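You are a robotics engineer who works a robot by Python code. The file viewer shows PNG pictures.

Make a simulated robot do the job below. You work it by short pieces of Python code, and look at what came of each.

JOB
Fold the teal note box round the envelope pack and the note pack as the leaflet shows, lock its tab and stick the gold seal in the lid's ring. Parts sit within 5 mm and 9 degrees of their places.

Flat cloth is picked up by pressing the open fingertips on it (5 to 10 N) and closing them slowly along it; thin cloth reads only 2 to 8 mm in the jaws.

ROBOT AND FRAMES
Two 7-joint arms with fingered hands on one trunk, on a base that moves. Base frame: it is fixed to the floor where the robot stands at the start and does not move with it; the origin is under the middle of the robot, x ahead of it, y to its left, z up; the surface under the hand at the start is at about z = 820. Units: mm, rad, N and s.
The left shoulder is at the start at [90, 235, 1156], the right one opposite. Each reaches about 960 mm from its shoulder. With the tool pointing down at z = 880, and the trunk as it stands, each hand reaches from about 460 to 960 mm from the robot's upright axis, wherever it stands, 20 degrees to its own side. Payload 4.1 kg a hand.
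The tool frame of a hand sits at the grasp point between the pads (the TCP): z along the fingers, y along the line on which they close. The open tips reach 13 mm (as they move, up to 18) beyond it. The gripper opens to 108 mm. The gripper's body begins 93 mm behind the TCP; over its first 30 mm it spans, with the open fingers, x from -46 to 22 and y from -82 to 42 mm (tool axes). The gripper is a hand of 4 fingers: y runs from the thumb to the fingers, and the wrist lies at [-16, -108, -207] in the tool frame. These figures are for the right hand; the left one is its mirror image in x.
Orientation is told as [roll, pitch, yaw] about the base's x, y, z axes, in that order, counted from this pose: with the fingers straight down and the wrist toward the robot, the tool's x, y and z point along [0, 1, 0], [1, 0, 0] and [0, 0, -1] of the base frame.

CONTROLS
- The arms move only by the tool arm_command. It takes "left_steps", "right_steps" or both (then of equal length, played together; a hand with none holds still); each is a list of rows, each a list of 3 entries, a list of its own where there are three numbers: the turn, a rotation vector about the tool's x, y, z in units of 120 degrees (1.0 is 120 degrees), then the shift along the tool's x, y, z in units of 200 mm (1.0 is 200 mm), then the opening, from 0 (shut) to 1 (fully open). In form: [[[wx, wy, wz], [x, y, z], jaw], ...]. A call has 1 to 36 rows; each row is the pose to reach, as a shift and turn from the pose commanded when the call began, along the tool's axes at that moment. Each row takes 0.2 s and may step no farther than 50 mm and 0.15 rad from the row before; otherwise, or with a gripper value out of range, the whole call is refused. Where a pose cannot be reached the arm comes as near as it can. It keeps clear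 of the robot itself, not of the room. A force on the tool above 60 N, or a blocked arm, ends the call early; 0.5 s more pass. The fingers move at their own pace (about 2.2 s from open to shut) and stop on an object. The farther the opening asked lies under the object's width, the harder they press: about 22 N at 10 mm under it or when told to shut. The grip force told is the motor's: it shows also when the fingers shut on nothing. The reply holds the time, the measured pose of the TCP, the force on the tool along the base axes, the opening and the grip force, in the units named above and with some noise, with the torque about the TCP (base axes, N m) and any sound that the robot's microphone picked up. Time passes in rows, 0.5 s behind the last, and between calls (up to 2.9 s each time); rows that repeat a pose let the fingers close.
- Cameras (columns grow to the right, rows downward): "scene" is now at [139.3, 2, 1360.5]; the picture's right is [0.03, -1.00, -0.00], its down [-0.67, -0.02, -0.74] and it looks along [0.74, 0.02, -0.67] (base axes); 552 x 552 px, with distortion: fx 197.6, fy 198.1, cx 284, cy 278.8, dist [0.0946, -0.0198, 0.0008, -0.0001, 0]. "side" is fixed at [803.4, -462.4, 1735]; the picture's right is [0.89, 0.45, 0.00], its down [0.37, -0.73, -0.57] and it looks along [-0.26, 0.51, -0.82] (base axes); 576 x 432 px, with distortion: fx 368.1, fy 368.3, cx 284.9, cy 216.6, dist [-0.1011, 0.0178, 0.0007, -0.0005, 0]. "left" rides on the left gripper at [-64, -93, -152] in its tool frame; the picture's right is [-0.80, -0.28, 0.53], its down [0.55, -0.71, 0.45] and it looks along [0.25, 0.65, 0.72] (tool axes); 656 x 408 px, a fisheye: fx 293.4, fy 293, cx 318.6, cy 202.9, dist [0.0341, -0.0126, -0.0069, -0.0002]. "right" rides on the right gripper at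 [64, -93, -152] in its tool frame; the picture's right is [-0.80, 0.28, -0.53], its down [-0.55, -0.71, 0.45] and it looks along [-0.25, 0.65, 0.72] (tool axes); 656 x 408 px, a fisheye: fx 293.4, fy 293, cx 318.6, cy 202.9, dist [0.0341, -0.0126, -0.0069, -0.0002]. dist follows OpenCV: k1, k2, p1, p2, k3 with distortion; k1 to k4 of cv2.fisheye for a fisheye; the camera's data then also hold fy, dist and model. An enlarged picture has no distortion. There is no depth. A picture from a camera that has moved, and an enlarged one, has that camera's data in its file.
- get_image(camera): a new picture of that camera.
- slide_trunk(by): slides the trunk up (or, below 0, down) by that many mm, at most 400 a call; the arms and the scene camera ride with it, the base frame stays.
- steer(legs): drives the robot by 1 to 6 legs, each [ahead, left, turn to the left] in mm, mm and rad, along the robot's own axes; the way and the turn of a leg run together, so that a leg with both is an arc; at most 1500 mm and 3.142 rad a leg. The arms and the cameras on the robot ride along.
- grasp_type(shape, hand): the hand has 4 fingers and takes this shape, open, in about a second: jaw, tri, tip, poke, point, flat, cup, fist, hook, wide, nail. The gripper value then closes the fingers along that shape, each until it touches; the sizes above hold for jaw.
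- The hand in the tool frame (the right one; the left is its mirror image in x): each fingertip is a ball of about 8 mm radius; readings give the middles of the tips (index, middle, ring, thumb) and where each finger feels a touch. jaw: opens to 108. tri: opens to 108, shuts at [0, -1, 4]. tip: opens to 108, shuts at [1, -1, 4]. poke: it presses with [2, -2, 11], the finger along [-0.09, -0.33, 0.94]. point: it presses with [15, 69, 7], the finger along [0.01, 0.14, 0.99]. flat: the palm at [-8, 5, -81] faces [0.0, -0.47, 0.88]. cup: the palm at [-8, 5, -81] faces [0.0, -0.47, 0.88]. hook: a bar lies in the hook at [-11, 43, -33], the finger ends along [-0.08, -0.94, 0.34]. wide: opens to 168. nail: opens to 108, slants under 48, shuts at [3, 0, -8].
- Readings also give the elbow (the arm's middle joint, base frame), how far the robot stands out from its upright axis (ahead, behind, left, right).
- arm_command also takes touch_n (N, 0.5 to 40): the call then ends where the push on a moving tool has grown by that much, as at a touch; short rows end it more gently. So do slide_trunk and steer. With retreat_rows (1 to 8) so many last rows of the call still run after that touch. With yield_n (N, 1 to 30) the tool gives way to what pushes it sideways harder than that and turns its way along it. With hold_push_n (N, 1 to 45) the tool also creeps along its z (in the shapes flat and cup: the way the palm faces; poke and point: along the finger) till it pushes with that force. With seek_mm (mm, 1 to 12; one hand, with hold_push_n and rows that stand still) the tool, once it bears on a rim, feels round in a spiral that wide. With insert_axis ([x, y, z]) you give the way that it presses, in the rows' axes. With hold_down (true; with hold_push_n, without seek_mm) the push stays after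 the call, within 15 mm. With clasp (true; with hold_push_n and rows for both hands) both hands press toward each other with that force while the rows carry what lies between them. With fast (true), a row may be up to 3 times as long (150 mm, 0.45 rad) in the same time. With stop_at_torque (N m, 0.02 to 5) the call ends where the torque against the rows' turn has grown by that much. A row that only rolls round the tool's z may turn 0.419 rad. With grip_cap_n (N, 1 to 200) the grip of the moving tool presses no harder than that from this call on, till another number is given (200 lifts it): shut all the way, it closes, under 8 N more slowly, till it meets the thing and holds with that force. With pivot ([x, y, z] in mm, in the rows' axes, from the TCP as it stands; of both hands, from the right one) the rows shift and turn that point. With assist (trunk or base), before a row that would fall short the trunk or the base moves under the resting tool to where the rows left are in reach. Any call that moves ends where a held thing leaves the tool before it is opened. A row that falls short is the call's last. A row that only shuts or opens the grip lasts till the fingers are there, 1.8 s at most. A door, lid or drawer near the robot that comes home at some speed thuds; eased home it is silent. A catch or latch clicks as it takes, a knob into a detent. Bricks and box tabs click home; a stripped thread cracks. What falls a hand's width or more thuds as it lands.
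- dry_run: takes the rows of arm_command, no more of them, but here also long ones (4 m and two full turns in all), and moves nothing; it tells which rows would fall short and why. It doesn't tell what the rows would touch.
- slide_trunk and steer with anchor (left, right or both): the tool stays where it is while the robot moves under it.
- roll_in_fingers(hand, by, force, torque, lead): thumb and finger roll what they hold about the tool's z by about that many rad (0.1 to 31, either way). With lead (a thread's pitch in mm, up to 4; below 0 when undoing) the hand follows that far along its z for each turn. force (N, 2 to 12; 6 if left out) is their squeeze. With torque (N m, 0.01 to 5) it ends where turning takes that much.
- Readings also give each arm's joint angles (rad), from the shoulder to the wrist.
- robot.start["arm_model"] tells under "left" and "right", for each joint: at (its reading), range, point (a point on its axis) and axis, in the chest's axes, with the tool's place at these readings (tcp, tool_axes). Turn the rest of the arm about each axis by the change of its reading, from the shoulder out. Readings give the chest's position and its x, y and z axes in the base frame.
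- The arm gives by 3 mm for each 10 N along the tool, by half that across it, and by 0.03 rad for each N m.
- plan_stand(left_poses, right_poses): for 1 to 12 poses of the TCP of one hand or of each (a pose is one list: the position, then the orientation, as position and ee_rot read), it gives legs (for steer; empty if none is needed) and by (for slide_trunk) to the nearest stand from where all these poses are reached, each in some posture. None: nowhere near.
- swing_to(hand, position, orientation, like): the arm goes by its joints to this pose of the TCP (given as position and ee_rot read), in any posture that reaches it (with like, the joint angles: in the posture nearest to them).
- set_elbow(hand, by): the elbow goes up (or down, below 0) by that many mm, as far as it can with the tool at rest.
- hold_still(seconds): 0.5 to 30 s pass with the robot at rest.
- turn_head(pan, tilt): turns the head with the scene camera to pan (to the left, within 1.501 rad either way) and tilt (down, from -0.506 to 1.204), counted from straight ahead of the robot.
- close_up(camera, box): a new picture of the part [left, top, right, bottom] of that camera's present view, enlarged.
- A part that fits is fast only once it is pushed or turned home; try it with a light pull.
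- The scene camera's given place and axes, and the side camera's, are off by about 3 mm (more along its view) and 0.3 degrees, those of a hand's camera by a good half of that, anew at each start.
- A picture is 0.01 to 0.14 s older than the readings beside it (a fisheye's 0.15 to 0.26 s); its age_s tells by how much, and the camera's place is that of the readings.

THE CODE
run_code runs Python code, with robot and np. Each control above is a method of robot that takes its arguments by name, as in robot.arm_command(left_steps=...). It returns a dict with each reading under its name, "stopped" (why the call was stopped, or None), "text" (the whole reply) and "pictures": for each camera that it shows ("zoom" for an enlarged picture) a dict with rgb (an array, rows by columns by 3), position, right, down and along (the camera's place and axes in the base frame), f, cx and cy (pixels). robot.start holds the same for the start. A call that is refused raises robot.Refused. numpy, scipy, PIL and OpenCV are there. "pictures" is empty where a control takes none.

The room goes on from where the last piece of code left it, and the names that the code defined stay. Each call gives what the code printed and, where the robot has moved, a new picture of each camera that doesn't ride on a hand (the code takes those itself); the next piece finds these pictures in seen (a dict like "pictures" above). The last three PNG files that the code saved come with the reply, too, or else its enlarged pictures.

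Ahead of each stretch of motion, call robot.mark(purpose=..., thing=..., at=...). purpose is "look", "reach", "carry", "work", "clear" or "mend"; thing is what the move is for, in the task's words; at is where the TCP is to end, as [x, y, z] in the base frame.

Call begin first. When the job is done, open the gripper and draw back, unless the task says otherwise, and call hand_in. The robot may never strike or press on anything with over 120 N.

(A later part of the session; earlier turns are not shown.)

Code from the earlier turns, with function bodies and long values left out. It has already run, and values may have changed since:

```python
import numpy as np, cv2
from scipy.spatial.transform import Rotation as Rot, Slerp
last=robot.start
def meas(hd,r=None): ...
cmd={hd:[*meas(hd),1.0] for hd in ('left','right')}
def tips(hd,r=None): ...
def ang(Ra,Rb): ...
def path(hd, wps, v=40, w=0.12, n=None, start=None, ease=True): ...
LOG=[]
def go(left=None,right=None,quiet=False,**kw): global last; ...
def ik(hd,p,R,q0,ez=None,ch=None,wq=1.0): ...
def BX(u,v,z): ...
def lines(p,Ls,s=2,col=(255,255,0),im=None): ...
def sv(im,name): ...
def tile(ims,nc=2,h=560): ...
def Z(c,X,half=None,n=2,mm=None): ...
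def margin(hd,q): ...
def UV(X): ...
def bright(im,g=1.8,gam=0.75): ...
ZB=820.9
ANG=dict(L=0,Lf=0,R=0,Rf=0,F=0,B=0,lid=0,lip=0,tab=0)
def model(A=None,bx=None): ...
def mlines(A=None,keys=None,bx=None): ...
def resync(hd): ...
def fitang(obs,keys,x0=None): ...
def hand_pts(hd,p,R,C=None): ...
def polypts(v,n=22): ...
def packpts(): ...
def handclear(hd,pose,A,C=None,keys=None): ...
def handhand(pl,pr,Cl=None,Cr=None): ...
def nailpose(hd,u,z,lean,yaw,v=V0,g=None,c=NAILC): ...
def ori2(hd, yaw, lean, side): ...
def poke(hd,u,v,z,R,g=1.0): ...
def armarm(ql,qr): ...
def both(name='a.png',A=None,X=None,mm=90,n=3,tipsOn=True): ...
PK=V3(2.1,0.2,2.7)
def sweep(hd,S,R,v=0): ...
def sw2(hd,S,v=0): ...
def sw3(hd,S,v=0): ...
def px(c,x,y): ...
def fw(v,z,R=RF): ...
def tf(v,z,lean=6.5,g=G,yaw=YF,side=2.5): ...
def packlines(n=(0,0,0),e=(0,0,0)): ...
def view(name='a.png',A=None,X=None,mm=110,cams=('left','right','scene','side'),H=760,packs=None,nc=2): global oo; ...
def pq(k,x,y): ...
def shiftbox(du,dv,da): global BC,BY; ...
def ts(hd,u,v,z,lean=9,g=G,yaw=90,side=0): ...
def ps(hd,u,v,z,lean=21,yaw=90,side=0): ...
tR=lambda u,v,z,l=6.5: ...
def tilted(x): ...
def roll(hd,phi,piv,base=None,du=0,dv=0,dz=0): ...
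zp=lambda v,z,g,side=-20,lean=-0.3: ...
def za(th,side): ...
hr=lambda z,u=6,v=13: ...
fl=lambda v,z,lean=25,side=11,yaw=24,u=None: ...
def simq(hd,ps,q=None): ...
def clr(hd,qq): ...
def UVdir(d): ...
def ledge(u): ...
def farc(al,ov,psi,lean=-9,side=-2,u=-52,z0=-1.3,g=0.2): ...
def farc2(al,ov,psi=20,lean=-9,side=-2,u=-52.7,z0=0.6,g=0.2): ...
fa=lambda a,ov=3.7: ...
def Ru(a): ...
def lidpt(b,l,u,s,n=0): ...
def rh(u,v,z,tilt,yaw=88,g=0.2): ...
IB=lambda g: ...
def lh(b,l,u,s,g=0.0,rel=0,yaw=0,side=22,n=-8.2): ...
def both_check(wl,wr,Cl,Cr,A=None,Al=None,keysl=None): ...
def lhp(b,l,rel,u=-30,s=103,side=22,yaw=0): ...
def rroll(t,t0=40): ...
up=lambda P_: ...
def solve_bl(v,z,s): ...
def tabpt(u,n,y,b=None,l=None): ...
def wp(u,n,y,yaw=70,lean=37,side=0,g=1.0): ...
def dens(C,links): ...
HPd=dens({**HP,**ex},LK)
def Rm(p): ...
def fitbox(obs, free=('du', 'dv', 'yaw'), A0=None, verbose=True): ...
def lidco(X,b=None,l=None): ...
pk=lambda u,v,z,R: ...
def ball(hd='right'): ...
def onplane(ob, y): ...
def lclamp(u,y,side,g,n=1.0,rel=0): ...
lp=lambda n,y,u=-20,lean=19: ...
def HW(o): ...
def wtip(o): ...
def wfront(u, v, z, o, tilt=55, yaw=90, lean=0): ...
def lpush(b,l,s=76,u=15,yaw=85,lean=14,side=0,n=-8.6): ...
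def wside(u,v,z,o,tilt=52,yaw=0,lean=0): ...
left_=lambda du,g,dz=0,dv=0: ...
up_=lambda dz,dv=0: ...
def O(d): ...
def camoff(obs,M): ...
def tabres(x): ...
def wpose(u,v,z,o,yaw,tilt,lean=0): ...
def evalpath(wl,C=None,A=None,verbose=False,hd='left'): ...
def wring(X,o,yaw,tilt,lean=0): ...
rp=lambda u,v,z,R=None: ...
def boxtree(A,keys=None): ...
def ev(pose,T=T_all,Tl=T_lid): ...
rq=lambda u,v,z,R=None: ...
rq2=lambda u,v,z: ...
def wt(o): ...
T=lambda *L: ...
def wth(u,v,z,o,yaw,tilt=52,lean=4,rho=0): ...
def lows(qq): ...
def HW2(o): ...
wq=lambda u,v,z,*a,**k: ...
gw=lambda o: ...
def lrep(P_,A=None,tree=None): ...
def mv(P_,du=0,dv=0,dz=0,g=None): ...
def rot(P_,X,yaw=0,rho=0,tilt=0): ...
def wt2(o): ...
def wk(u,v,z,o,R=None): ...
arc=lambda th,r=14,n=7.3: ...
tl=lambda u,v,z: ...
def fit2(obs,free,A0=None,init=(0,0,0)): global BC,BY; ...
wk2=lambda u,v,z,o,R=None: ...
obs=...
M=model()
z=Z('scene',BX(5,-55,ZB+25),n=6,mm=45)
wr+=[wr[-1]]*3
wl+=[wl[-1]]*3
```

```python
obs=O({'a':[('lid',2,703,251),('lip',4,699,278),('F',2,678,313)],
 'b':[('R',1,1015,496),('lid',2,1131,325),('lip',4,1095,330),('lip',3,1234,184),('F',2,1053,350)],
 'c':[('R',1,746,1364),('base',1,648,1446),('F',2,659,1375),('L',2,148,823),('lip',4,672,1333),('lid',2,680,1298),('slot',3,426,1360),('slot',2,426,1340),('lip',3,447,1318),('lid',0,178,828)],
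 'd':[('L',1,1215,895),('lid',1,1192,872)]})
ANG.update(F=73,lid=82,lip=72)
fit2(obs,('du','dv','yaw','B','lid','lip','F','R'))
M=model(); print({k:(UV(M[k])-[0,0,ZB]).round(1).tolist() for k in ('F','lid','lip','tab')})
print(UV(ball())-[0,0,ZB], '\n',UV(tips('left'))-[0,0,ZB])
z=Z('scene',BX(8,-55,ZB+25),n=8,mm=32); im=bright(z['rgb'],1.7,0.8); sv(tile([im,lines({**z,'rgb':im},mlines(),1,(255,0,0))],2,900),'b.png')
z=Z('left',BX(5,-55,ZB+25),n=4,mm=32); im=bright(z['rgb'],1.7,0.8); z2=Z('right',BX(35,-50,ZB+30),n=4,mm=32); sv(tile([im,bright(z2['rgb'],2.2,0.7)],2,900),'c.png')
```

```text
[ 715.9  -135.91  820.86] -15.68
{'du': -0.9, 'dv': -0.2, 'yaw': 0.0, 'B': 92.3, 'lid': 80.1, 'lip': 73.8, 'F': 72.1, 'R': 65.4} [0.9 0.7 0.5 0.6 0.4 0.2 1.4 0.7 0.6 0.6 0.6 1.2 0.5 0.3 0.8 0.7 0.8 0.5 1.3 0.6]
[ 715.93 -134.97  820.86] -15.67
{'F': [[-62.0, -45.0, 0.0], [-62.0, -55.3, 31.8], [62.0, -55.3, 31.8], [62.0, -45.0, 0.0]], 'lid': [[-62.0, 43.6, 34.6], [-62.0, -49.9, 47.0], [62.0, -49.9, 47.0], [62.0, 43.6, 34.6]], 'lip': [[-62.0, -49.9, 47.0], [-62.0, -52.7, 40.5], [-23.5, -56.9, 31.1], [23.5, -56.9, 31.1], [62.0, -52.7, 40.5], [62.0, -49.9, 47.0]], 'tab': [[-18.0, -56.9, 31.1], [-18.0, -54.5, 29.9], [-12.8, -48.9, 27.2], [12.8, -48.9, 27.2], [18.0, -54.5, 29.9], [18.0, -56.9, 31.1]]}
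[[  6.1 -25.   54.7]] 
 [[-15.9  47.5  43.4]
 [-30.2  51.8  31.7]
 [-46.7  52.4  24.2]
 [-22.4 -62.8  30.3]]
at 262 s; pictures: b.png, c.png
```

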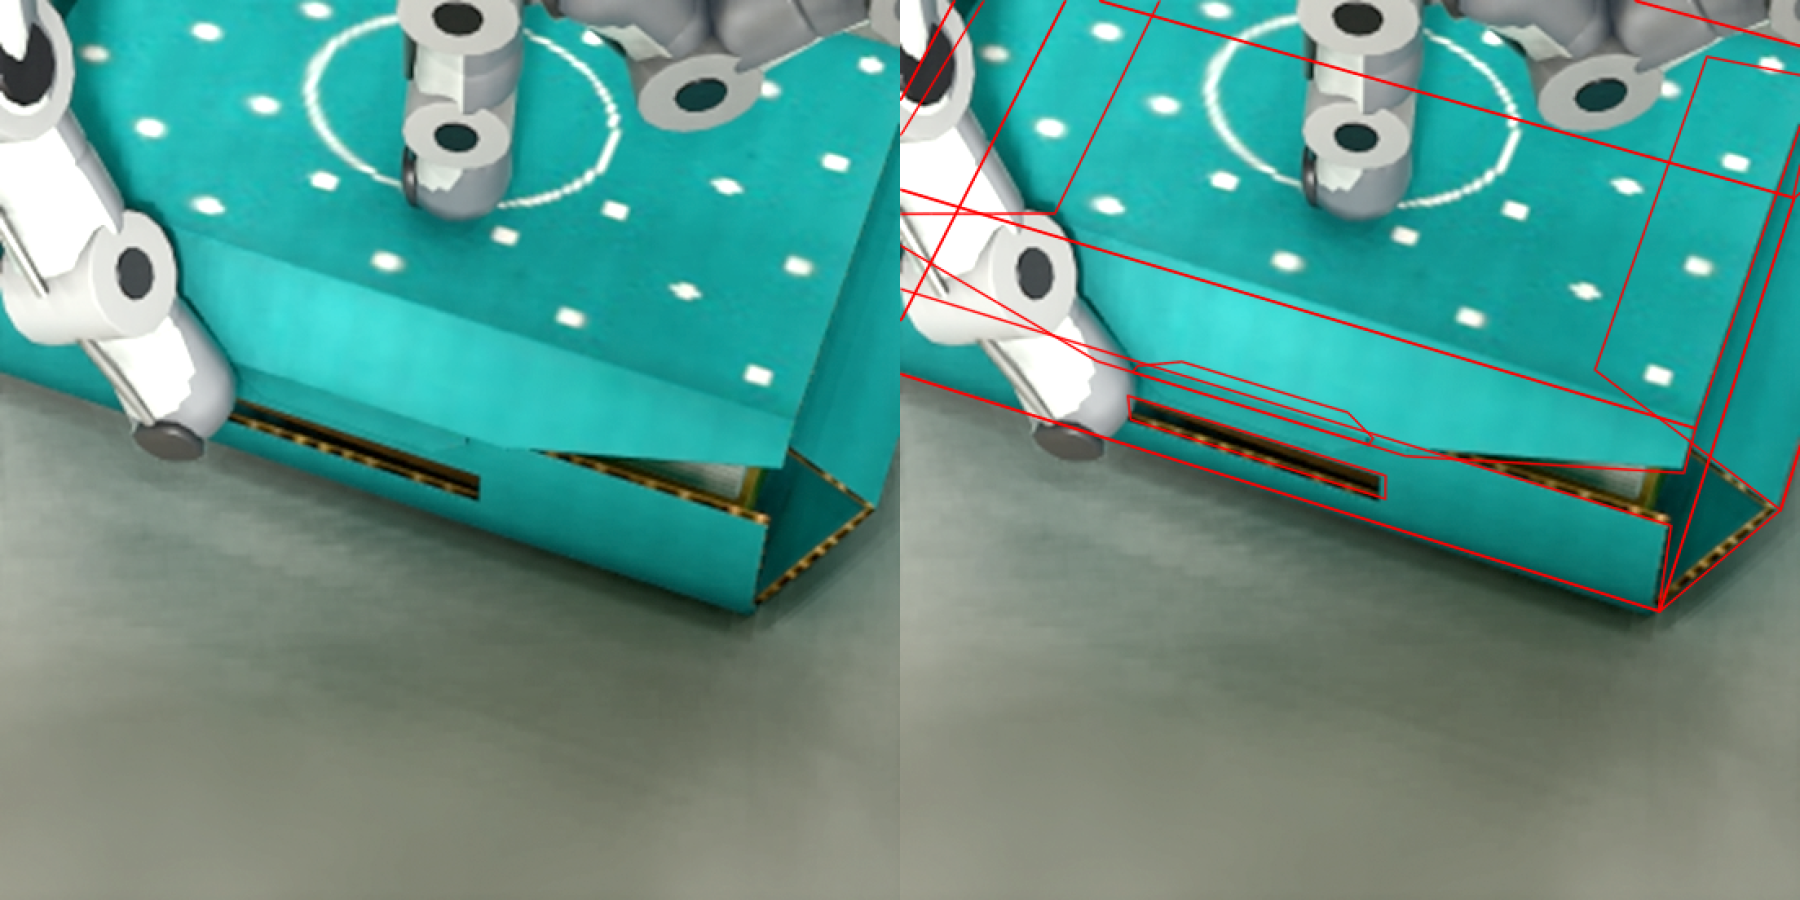

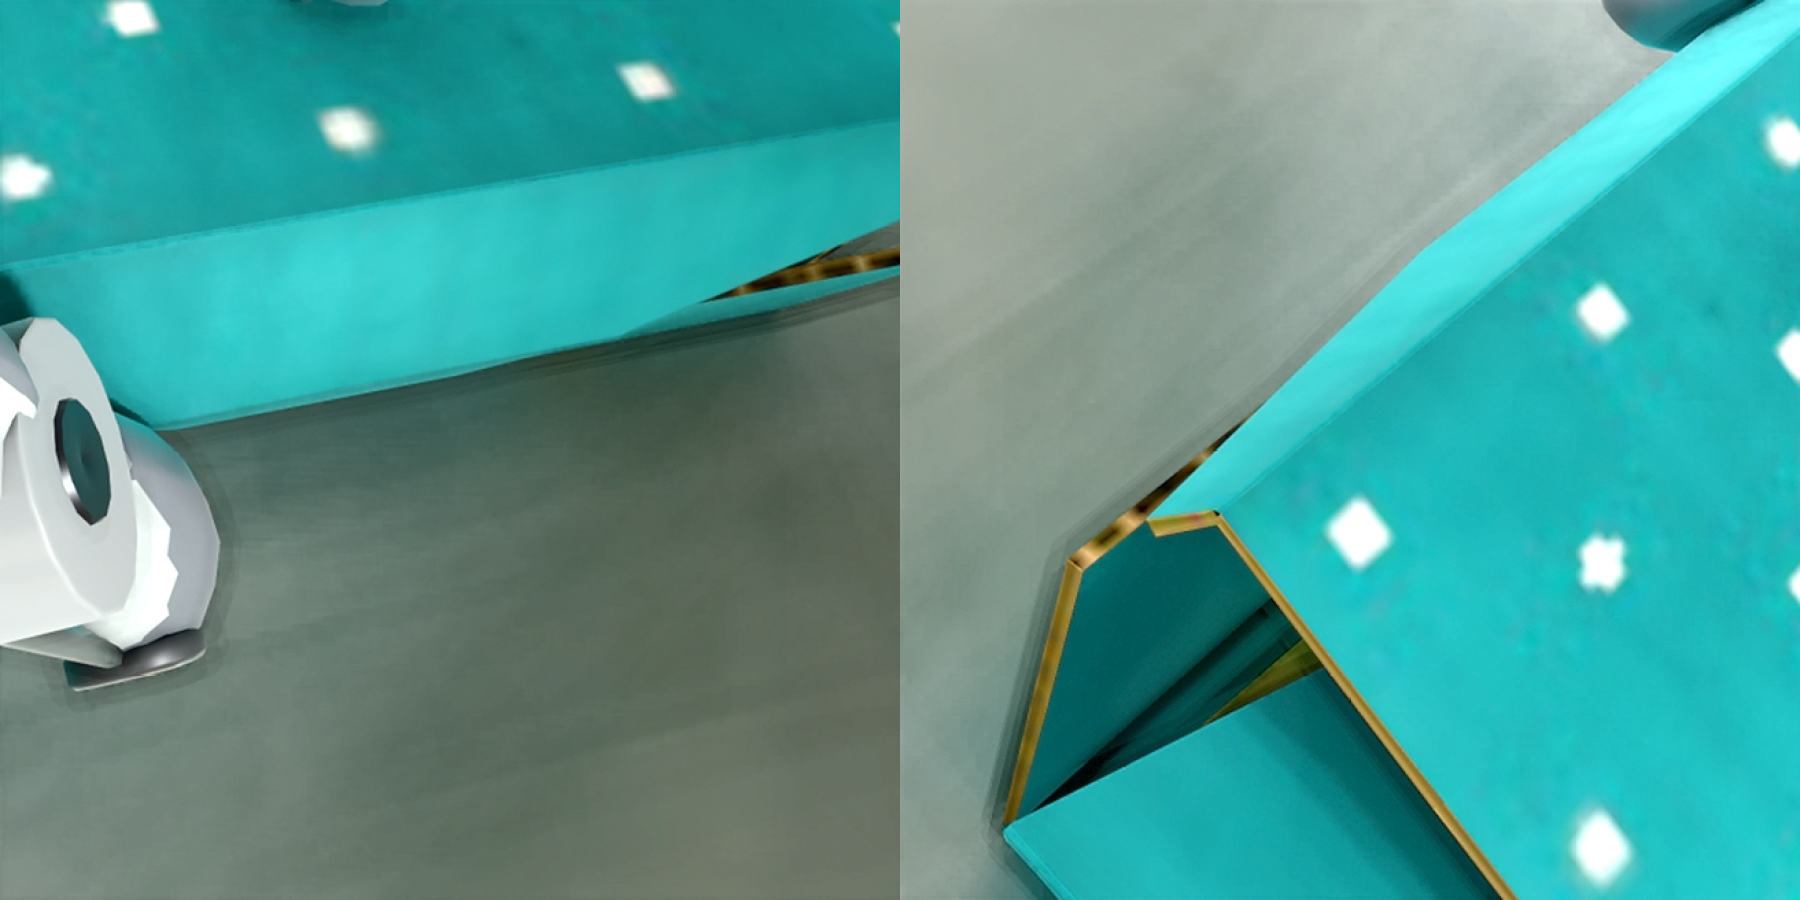

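```python
fm=tips('left')[1]
L1=rot(cmd['left'],fm,0,4.2); L1=mv(L1,0,0.6,0.3,g=98/168)
print(UV(L1[0]+L1[1]@wt2(98))-[0,0,ZB],UV(cmd['left'][0]+cmd['left'][1]@wt2(100))-[0,0,ZB],clr('left',ik('left',L1[0],L1[1],np.array(last['left_joint angles']))[0]))
c_=cmd['left']; wl=[(c_[0],c_[1],98/168)]*3+[(p,R,98/168) for p,R,g in path('left',[L1],n=7,ease=False)]
wr=path('right',[mv(cmd['right'],0,-0.7,-12.3)],n=10,ease=False)
robot.mark(purpose='work',thing='lid, lip and tab of the note box',at=wr[-1][0].round().tolist())
r=go(left=wl,right=wr,grip_cap_n=7,touch_n=7); print(UV(tips('left'))-[0,0,ZB],UV(ball())-[0,0,ZB]); print([l for l in r['text'].split('\n') if 'sound' in l.lower() or 'click' in l.lower()])
view('a.png',A={'F':83,'lip':76,'lid':87.7},X=[BX(-5,-45,ZB+25),BX(35,-40,ZB+25),BX(5,-45,ZB+22),BX(-10,0,ZB+25)],mm=[65,50,50,105],H=800)
```

```text
[[-23.4 -63.6  23.6]] [[-23.7 -65.5  31.9]] (42, 61, 187)
t 264.7 stopped: None
left p [715.7, -109.4, 857.4] rpy [-42.8  -6.9 -12. ] F [-0.7, -0.3, 1.7] open 96.6 grip 1.6 elb [462.9, 356.1, 1059.9]
   tips [[-8.1, 52.9, 5.2], [8.7, 59.0, 3.4], [26.0, 59.9, -0.5], [5.8, -52.7, 3.0]] err [ 2.3 -0.8 -0.6] 0.35 q [1.148, 0.82, -1.543, 1.878, 0.216, -0.38, 2.075]
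right p [691.4, -132.6, 865.6] rpy [ -0.2 -14.2  95.1] F [-1.1, -0.2, 1.6] open 0.1 grip 0.0 elb [517.2, -556.4, 1122.2]
   tips [[2.5, -0.4, 3.4], [-9.7, -4.5, -51.5], [-26.9, -8.2, -60.0], [5.8, -3.7, -44.4]] err [-1.9  2.6  1. ] 0.36 q [1.216, 1.009, -1.262, 1.876, 2.037, -0.693, -0.763]
  > left_touch: [-, [9.8, 53.7, 3.6], -, [7.6, -47.3, 5.8]]
  > right_touch: [[4.8, 4.1, 12.9], -, -, -]
  > left joints allow a turn about the tool's z of: [6.283, -2.967]
  > right joints allow a turn about the tool's z of: [0.175, -2.793]
[[-18.4  45.7  44.6]
 [-32.4  52.1  35.3]
 [-47.8  53.1  26.6]
 [-23.5 -58.7  24. ]] [[  4.3 -26.5  42.1]]
[]
at 265 s; pictures: scene, side, a.png
```

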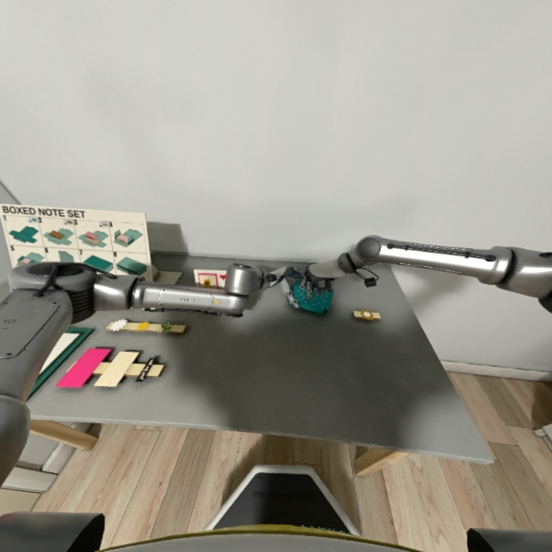

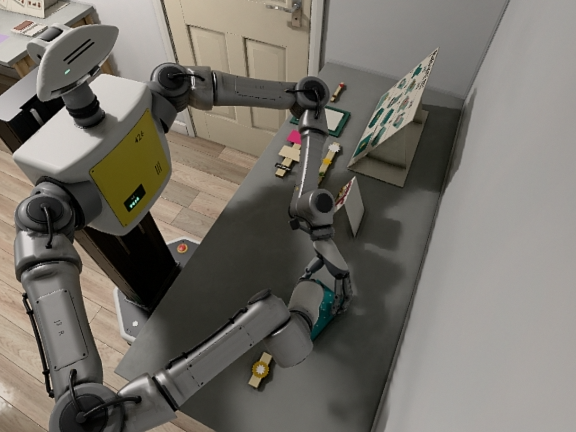

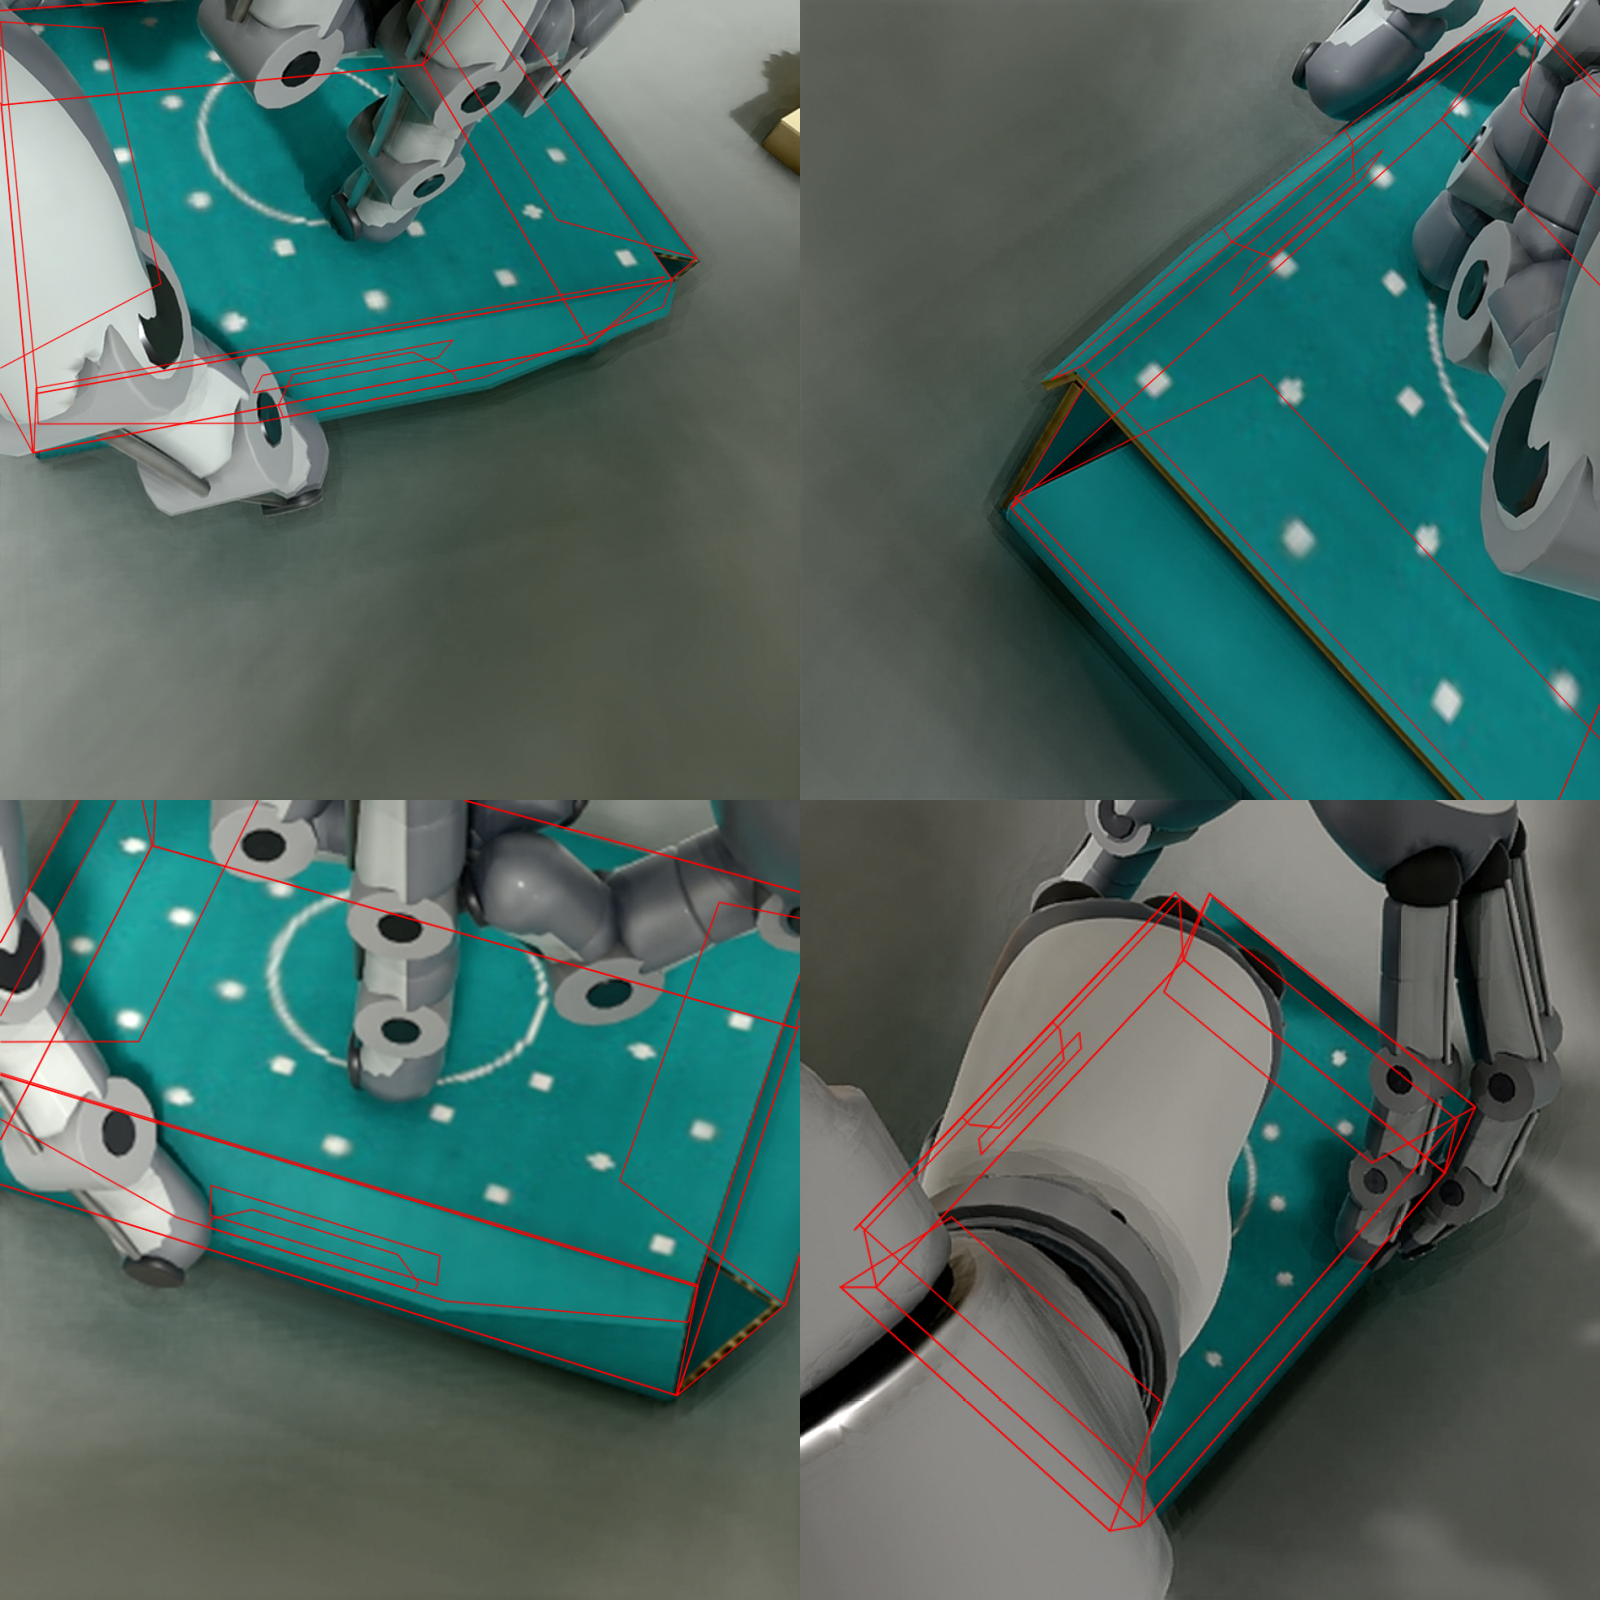

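```python
z=Z('scene',BX(8,-52,ZB+18),n=8,mm=28); im=bright(z['rgb'],2.2,0.8); sv(tile([im,lines({**z,'rgb':im},mlines({'F':83,'lip':73,'lid':87.7}),1,(255,0,0))],2,900),'b.png')
print(r['text'])
```

```text
time_s: 264.7
left_position: [715.7, -109.4, 857.4]
left_ee_rot: [-0.747, -0.121, -0.21]
left_ft_force: [-0.7, -0.3, 1.7]
left_torque: [0.0, 0.01, 0.02]
left_opening: 96.6
left_grip_force: 1.6
left_shape: wide
left_fingertips: [[-8.1, 52.9, 5.2], [8.7, 59.0, 3.4], [26.0, 59.9, -0.5], [5.8, -52.7, 3.0]]
left_touch: [-, [9.8, 53.7, 3.6], -, [7.6, -47.3, 5.8]]
left_joint angles: [1.148, 0.82, -1.543, 1.878, 0.216, -0.38, 2.075]
left_elbow: [462.9, 356.1, 1059.9]
right_position: [691.4, -132.6, 865.6]
right_ee_rot: [-0.003, -0.247, 1.66]
right_ft_force: [-1.1, -0.2, 1.6]
right_torque: [0.03, -0.03, 0.03]
right_opening: 0.1
right_grip_force: 0.0
right_shape: poke
right_fingertips: [[2.5, -0.4, 3.4], [-9.7, -4.5, -51.5], [-26.9, -8.2, -60.0], [5.8, -3.7, -44.4]]
right_touch: [[4.8, 4.1, 12.9], -, -, -]
right_joint angles: [1.216, 1.009, -1.262, 1.876, 2.037, -0.693, -0.763]
right_elbow: [517.2, -556.4, 1122.2]
left joints allow a turn about the tool's z of: [6.283, -2.967]
right joints allow a turn about the tool's z of: [0.175, -2.793]
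trunk travel left (down, up): [-642.0, 298.0]
robot x, y, heading: [90.9, -114.4, 0.082]
stands out: [707.0, 289.0, 507.0, 552.0]
chest position: [98.0, -109.9, 1135.5]
chest axes: [[0.9963, 0.0853, -0.0044], [-0.0853, 0.9964, 0.0002], [0.0044, 0.0002, 1.0]]
head pan, tilt: [0.031, 0.73]
at 265 s; pictures: b.png
```

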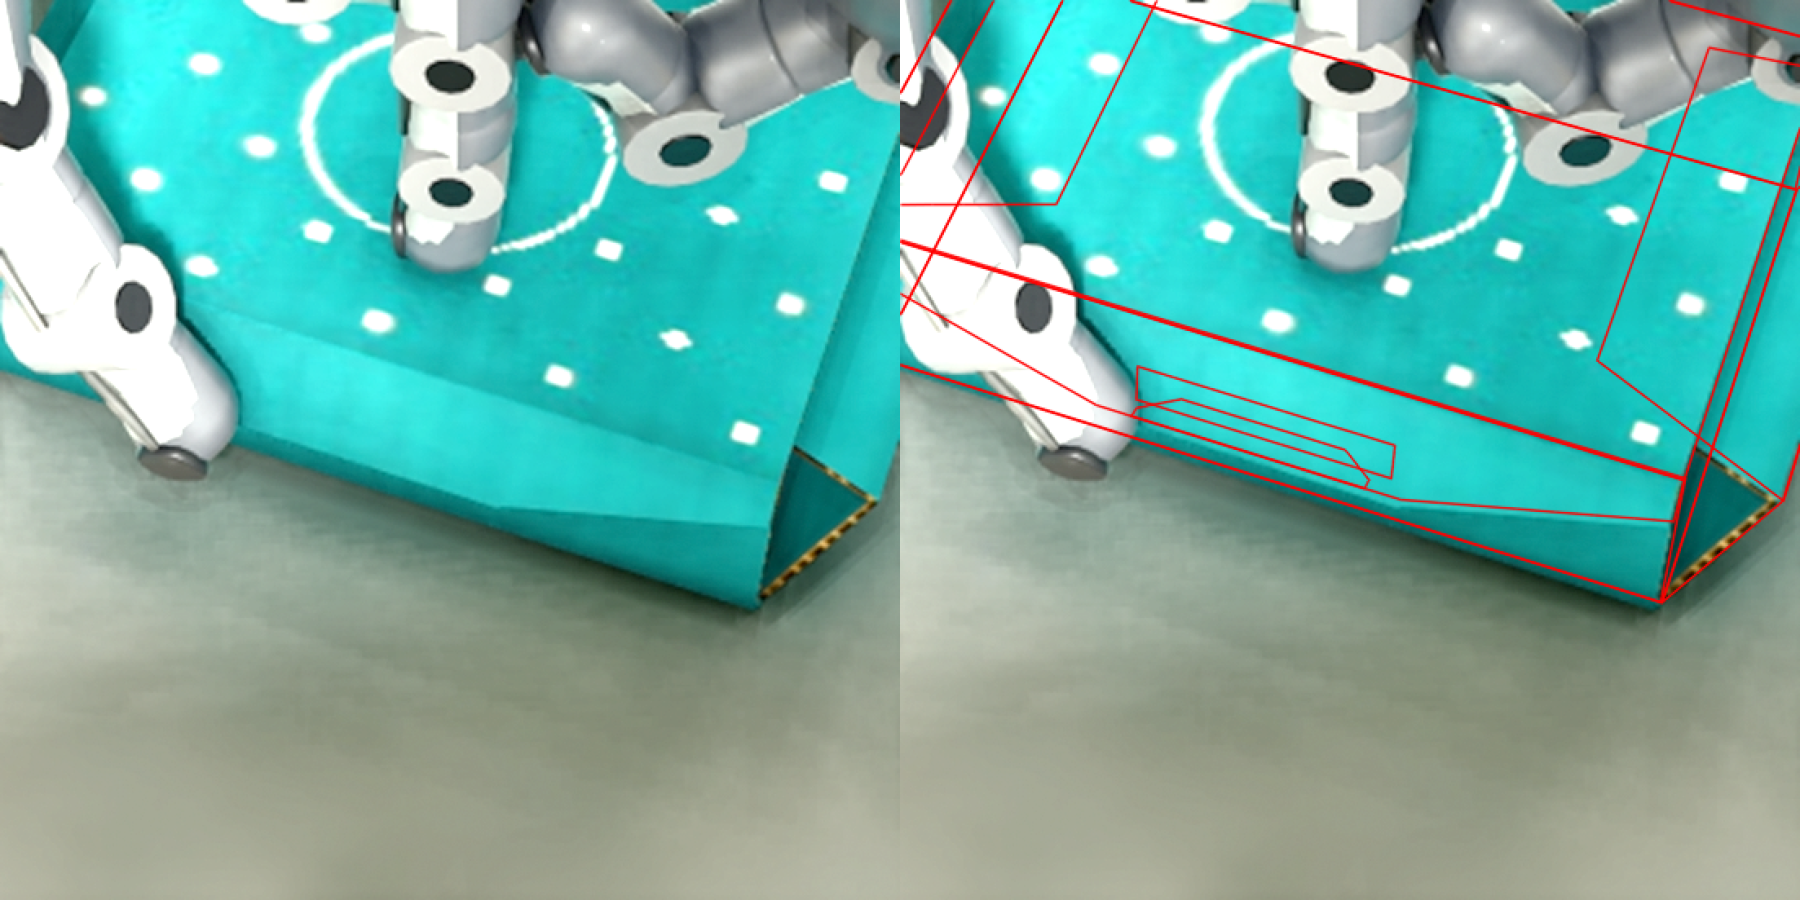

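```python
L1=mv(cmd['left'],0,1.5,-1.8,g=91/168)
wl=[(p,R,91/168) for p,R,g in path('left',[L1],n=3,ease=False)]; wl+=[wl[-1]]*3
robot.mark(purpose='work',thing='lip and tab of the note box',at=L1[0].round().tolist())
r=go(left=wl,grip_cap_n=10); print(UV(tips('left'))-[0,0,ZB],UV(ball())-[0,0,ZB],r['right_ft_force']); print([k for k in r if k not in LOG[-2]], [l for l in r['text'].split('\n') if 'sound' in l.lower() or 'click' in l.lower() or 'hear' in l.lower()])
view('a.png',A={'F':84,'lip':90,'lid':87.7},X=[BX(-5,-45,ZB+25),BX(45,-45,ZB+25),BX(5,-45,ZB+22),BX(-10,0,ZB+25)],mm=[65,35,50,105],H=800)
```

```text
t 266.9 stopped: None
left p [716.7, -109.9, 856.5] rpy [-42.8  -7.  -12. ] F [0.5, -0.6, 1.6] open 90.4 grip 2.0 elb [465.7, 353.7, 1057.9]
   tips [[-8.4, 49.8, 4.8], [9.7, 58.2, 3.6], [26.7, 58.9, -0.8], [5.8, -52.3, 3.2]] err [ 1.8 -0.9  0.3] 0.36 q [1.147, 0.817, -1.541, 1.871, 0.215, -0.377, 2.073]
  > left_mean force: [0.31, -0.36, 1.49]
  > left_touch: [-, [9.0, 51.6, 2.9], [27.3, 50.9, -0.1], [6.3, -44.1, 4.7]]
  > right_mean force: [-0.25, 0.11, 2.42]
  > right_touch: [[5.2, 4.8, 11.4], -, -, -]
  > left joints allow a turn about the tool's z of: [6.283, -2.967]
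  > heard: click
[[-18.1  43.6  43.9]
 [-32.7  52.4  33.6]
 [-48.3  53.2  25.4]
 [-23.2 -57.2  22.9]] [[  6.5 -25.9  42.4]] [0.4, -1.7, 1.5]
['left_mean force', 'right_mean force', 'heard'] ['heard: click']
at 267 s; pictures: scene, side, a.png
```

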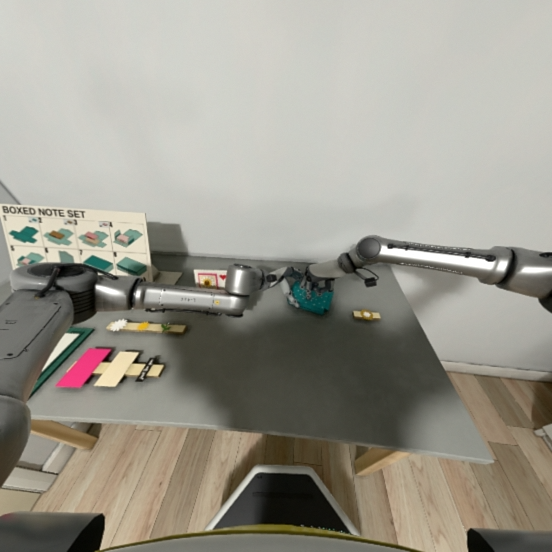

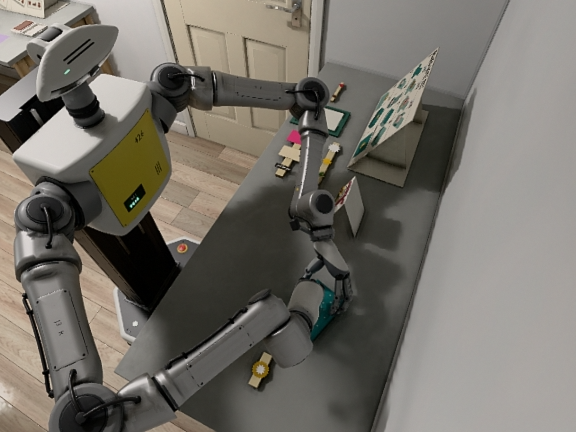

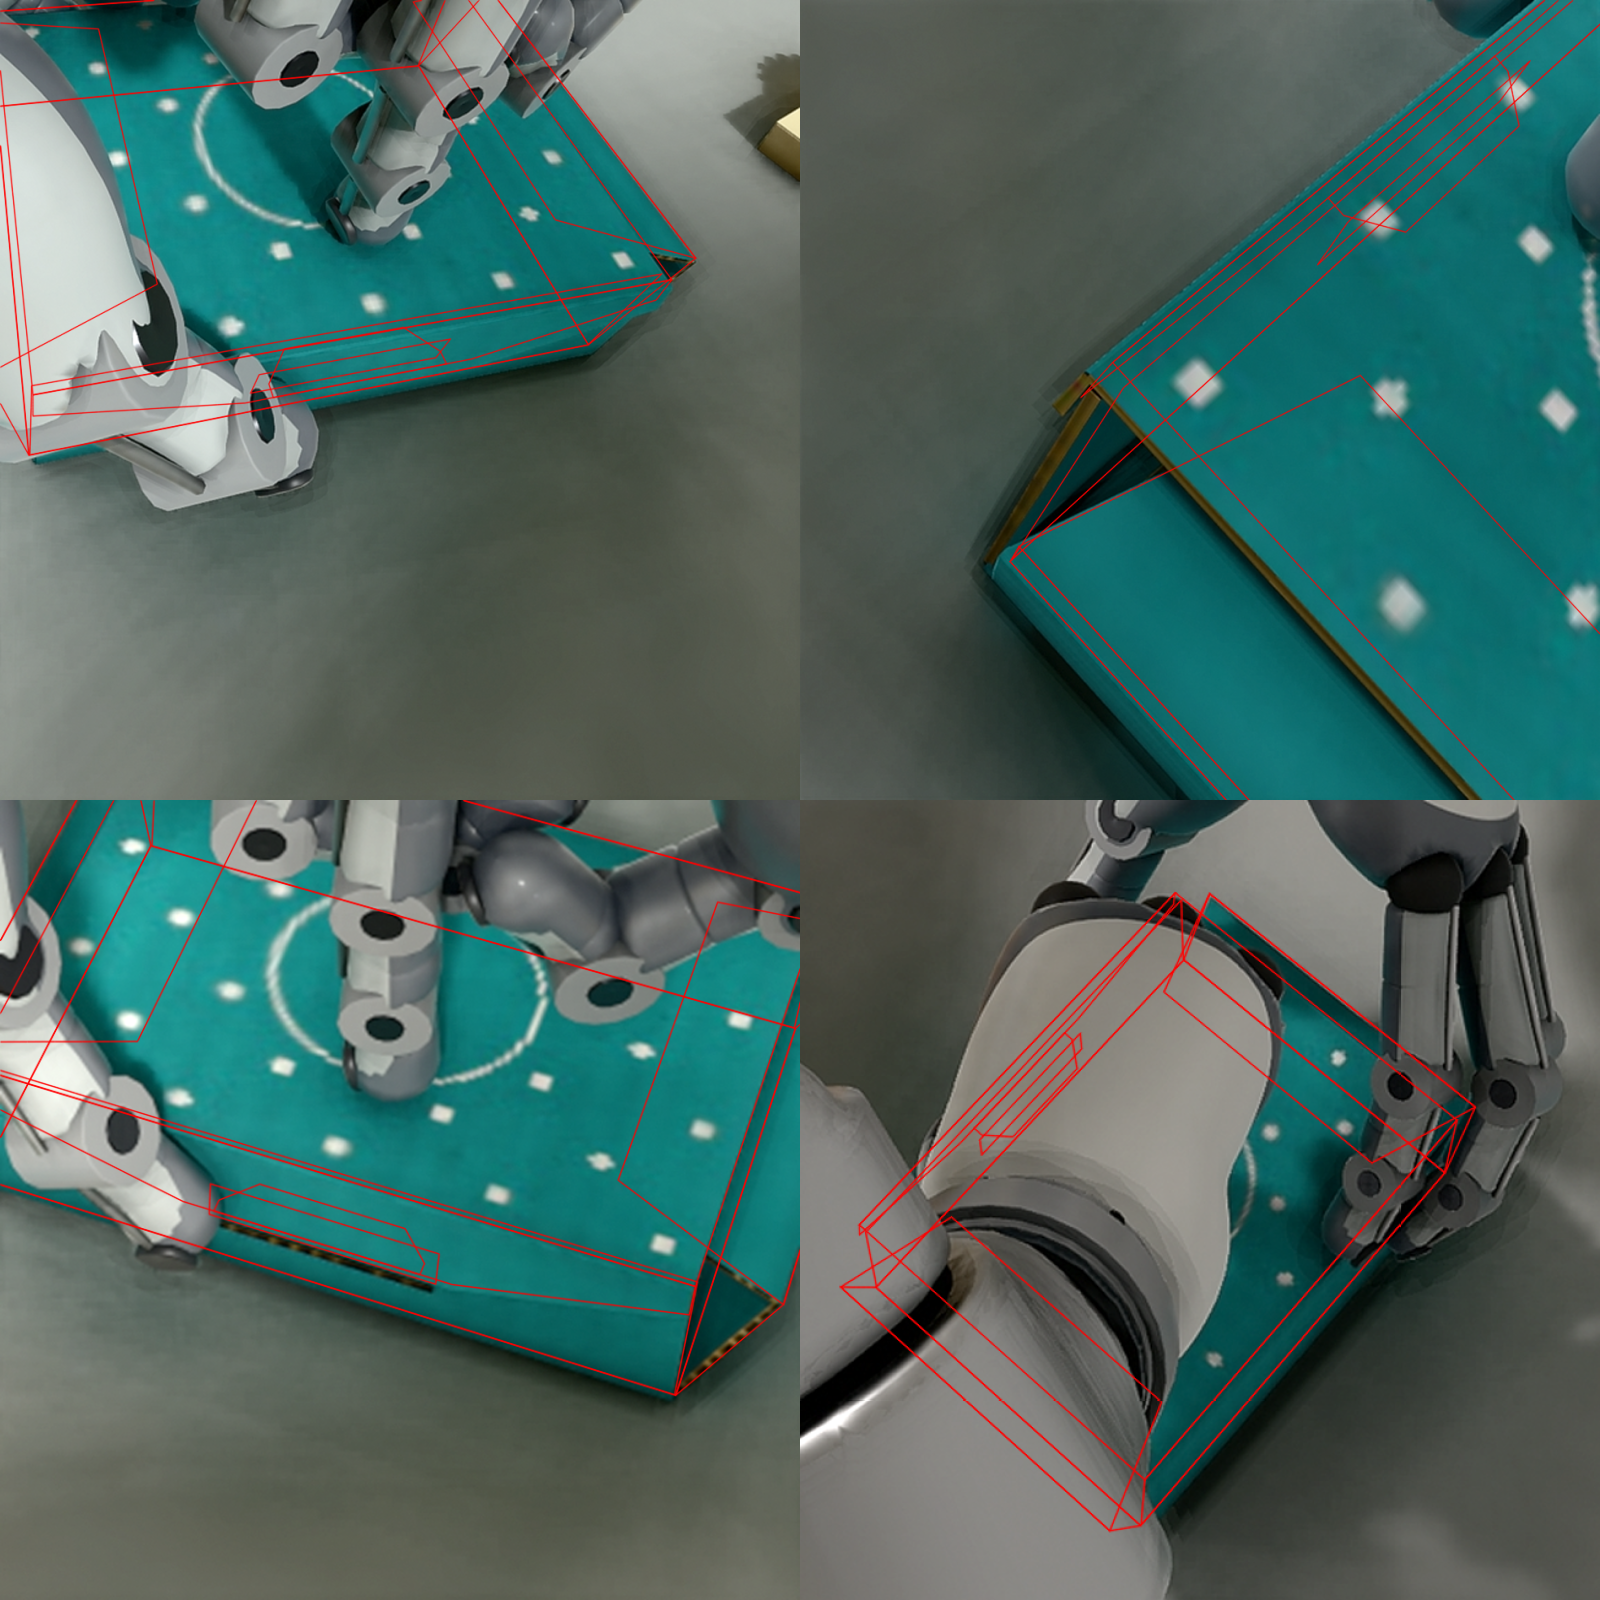

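```python
ANG.update(F=85,lip=88,B=92,lid=88,R=64,Rf=103,L=77,Lf=97); T_all=boxtree({}); T_lid=boxtree({},('lid','lip'))
pl,Rl=meas('left'); HLh=hand_pts('left',pl,Rl,HW2(91)); HLc=np.array([c for c,r in HLh.values()]); HLr=np.array([r for c,r in HLh.values()])
R0_=cmd['right'][1]; RW=ori2('right',88,38,0); Rh=Slerp([0,1],Rot.from_matrix([R0_,RW]))
print(np.degrees(ang(R0_,RW)))
wr=path('right',[rp(12,-24,56,R0_),rp(60,-10,60,Rh(0.5).as_matrix()),rp(91,0,44,Rh(0.9).as_matrix()),rp(90,1,27,RW)],v=20,w=0.1)
qq=np.array(last['right_joint angles'])
for P_ in wr+[rp(68,0,30,RW)]:
    qq,e,J=ik('right',P_[0],P_[1],qq); b=P_[0]+P_[1]@PK
    print(UV(b)[0]-[0,0,ZB],np.round(ev(P_,T_all,T_lid)).astype(int),round(T_all.query(b)[0]-7.5,1),clr('right',qq),round(margin('right',qq),2),qq.round(2))
print(handclear('right',rp(68,0,30,RW),{'R':94,'Rf':86},{k:v for k,v in HPd.items() if k!='idx'}))
```

```text
33.13802629850748
[  7.8 -24.3  47.4] [ 20   6  27  53 108] 5.4 (268, 113, 152) 0.67 [ 1.21  1.   -1.25  1.85  2.06 -0.72 -0.79]
[ 14.5 -23.3  56.7] [ 29  15  36  62 107] 14.6 (279, 122, 156) 0.64 [ 1.21  1.03 -1.23  1.87  2.08 -0.71 -0.79]
[ 29.2 -19.   58.7] [31 17 51 64 90] 16.8 (303, 121, 167) 0.6 [ 1.15  1.09 -1.2   1.91  2.1  -0.64 -0.81]
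[ 47.4 -13.7  59.7] [31 18 70 65 72] 16.2 (330, 120, 180) 0.57 [ 1.08  1.15 -1.15  1.94  2.15 -0.57 -0.86]
[63.4 -9.  59.8] [33 18 84 65 56] 17.8 (354, 117, 194) 0.55 [ 0.99  1.2  -1.09  1.96  2.2  -0.51 -0.91]
[80.1 -3.9 55.1] [33 20 95 61 37] 18.9 (377, 109, 207) 0.54 [ 0.88  1.23 -1.    1.97  2.27 -0.47 -0.99]
[90.7 -0.2 46.1] [ 28  24 102  49  19] 14.9 (391, 95, 211) 0.54 [ 0.77  1.23 -0.92  1.97  2.33 -0.42 -1.07]
[90.5  0.7 33.2] [18 21 99 33  4] 7.3 (393, 76, 213) 0.52 [ 0.69  1.21 -0.87  1.96  2.35 -0.39 -1.12]
[90.  1. 27.] [14 21 97 25 -2] 6.3 (392, 68, 213) 0.51 [ 0.67  1.19 -0.86  1.95  2.35 -0.38 -1.14]
[68.  0. 30.] [ 6 -1 79 28 10] -5.2 (371, 71, 208) 0.55 [ 0.74  1.17 -0.94  1.96  2.32 -0.32 -1.09]
idxiDIP0.25 -0.9 | pack idxiDIP0.25 10.1 | low 27.7
at 267 s; pictures: none, as the robot has not moved
```

```python
RW=ori2('right',88,35,0); Rh=Slerp([0,1],Rot.from_matrix([R0_,RW]))
print(np.round(ev(rp(89,1,27,RW),T_all,T_lid)),handclear('right',rp(68,0,30,RW),{'R':94,'Rf':86},{k:v for k,v in HPd.items() if not k.startswith('idx') }))
wr=path('right',[rp(12,-24,56,R0_),rp(60,-10,60,Rh(0.5).as_matrix()),rp(90,0,44,Rh(0.9).as_matrix()),rp(89,1,27,RW)],v=20,w=0.1)
robot.mark(purpose='reach',thing='right side wall of the note box',at=wr[-1][0].round().tolist())
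r=go(right=wr); print(UV(ball())-[0,0,ZB])
view('a.png',X=[BX(20,-20,ZB+25),BX(50,0,ZB+25),BX(20,-10,ZB+22),BX(10,0,ZB+25)],mm=[95,70,95,105],H=800)
```

```text
[12. 20. 94. 29.  2.] i1 1.3 | pack i1 13.6 | low 32.5
t 269.1 stopped: None
right p [692.8, -221.9, 850.1] rpy [ -0.1 -35.4  72. ] F [0.1, 0.2, 0.7] open 0.1 grip 0.1 elb [406.1, -654.0, 1070.0]
   tips [[3.0, 1.0, 3.4], [-9.7, -4.5, -51.5], [-26.9, -8.2, -60.0], [5.8, -3.7, -44.4]] err [-1.5  1.3  0.1] 0.56 q [0.752, 1.239, -0.97, 2.011, 2.281, -0.305, -1.042]
  > left_touch: [-, [10.2, 51.3, 3.4], -, [5.7, -44.0, 2.8]]
  > right joints allow a turn about the tool's z of: [1.047, -3.142]
[[88.1 -0.8 27.1]]
at 269 s; pictures: scene, side, a.png
```

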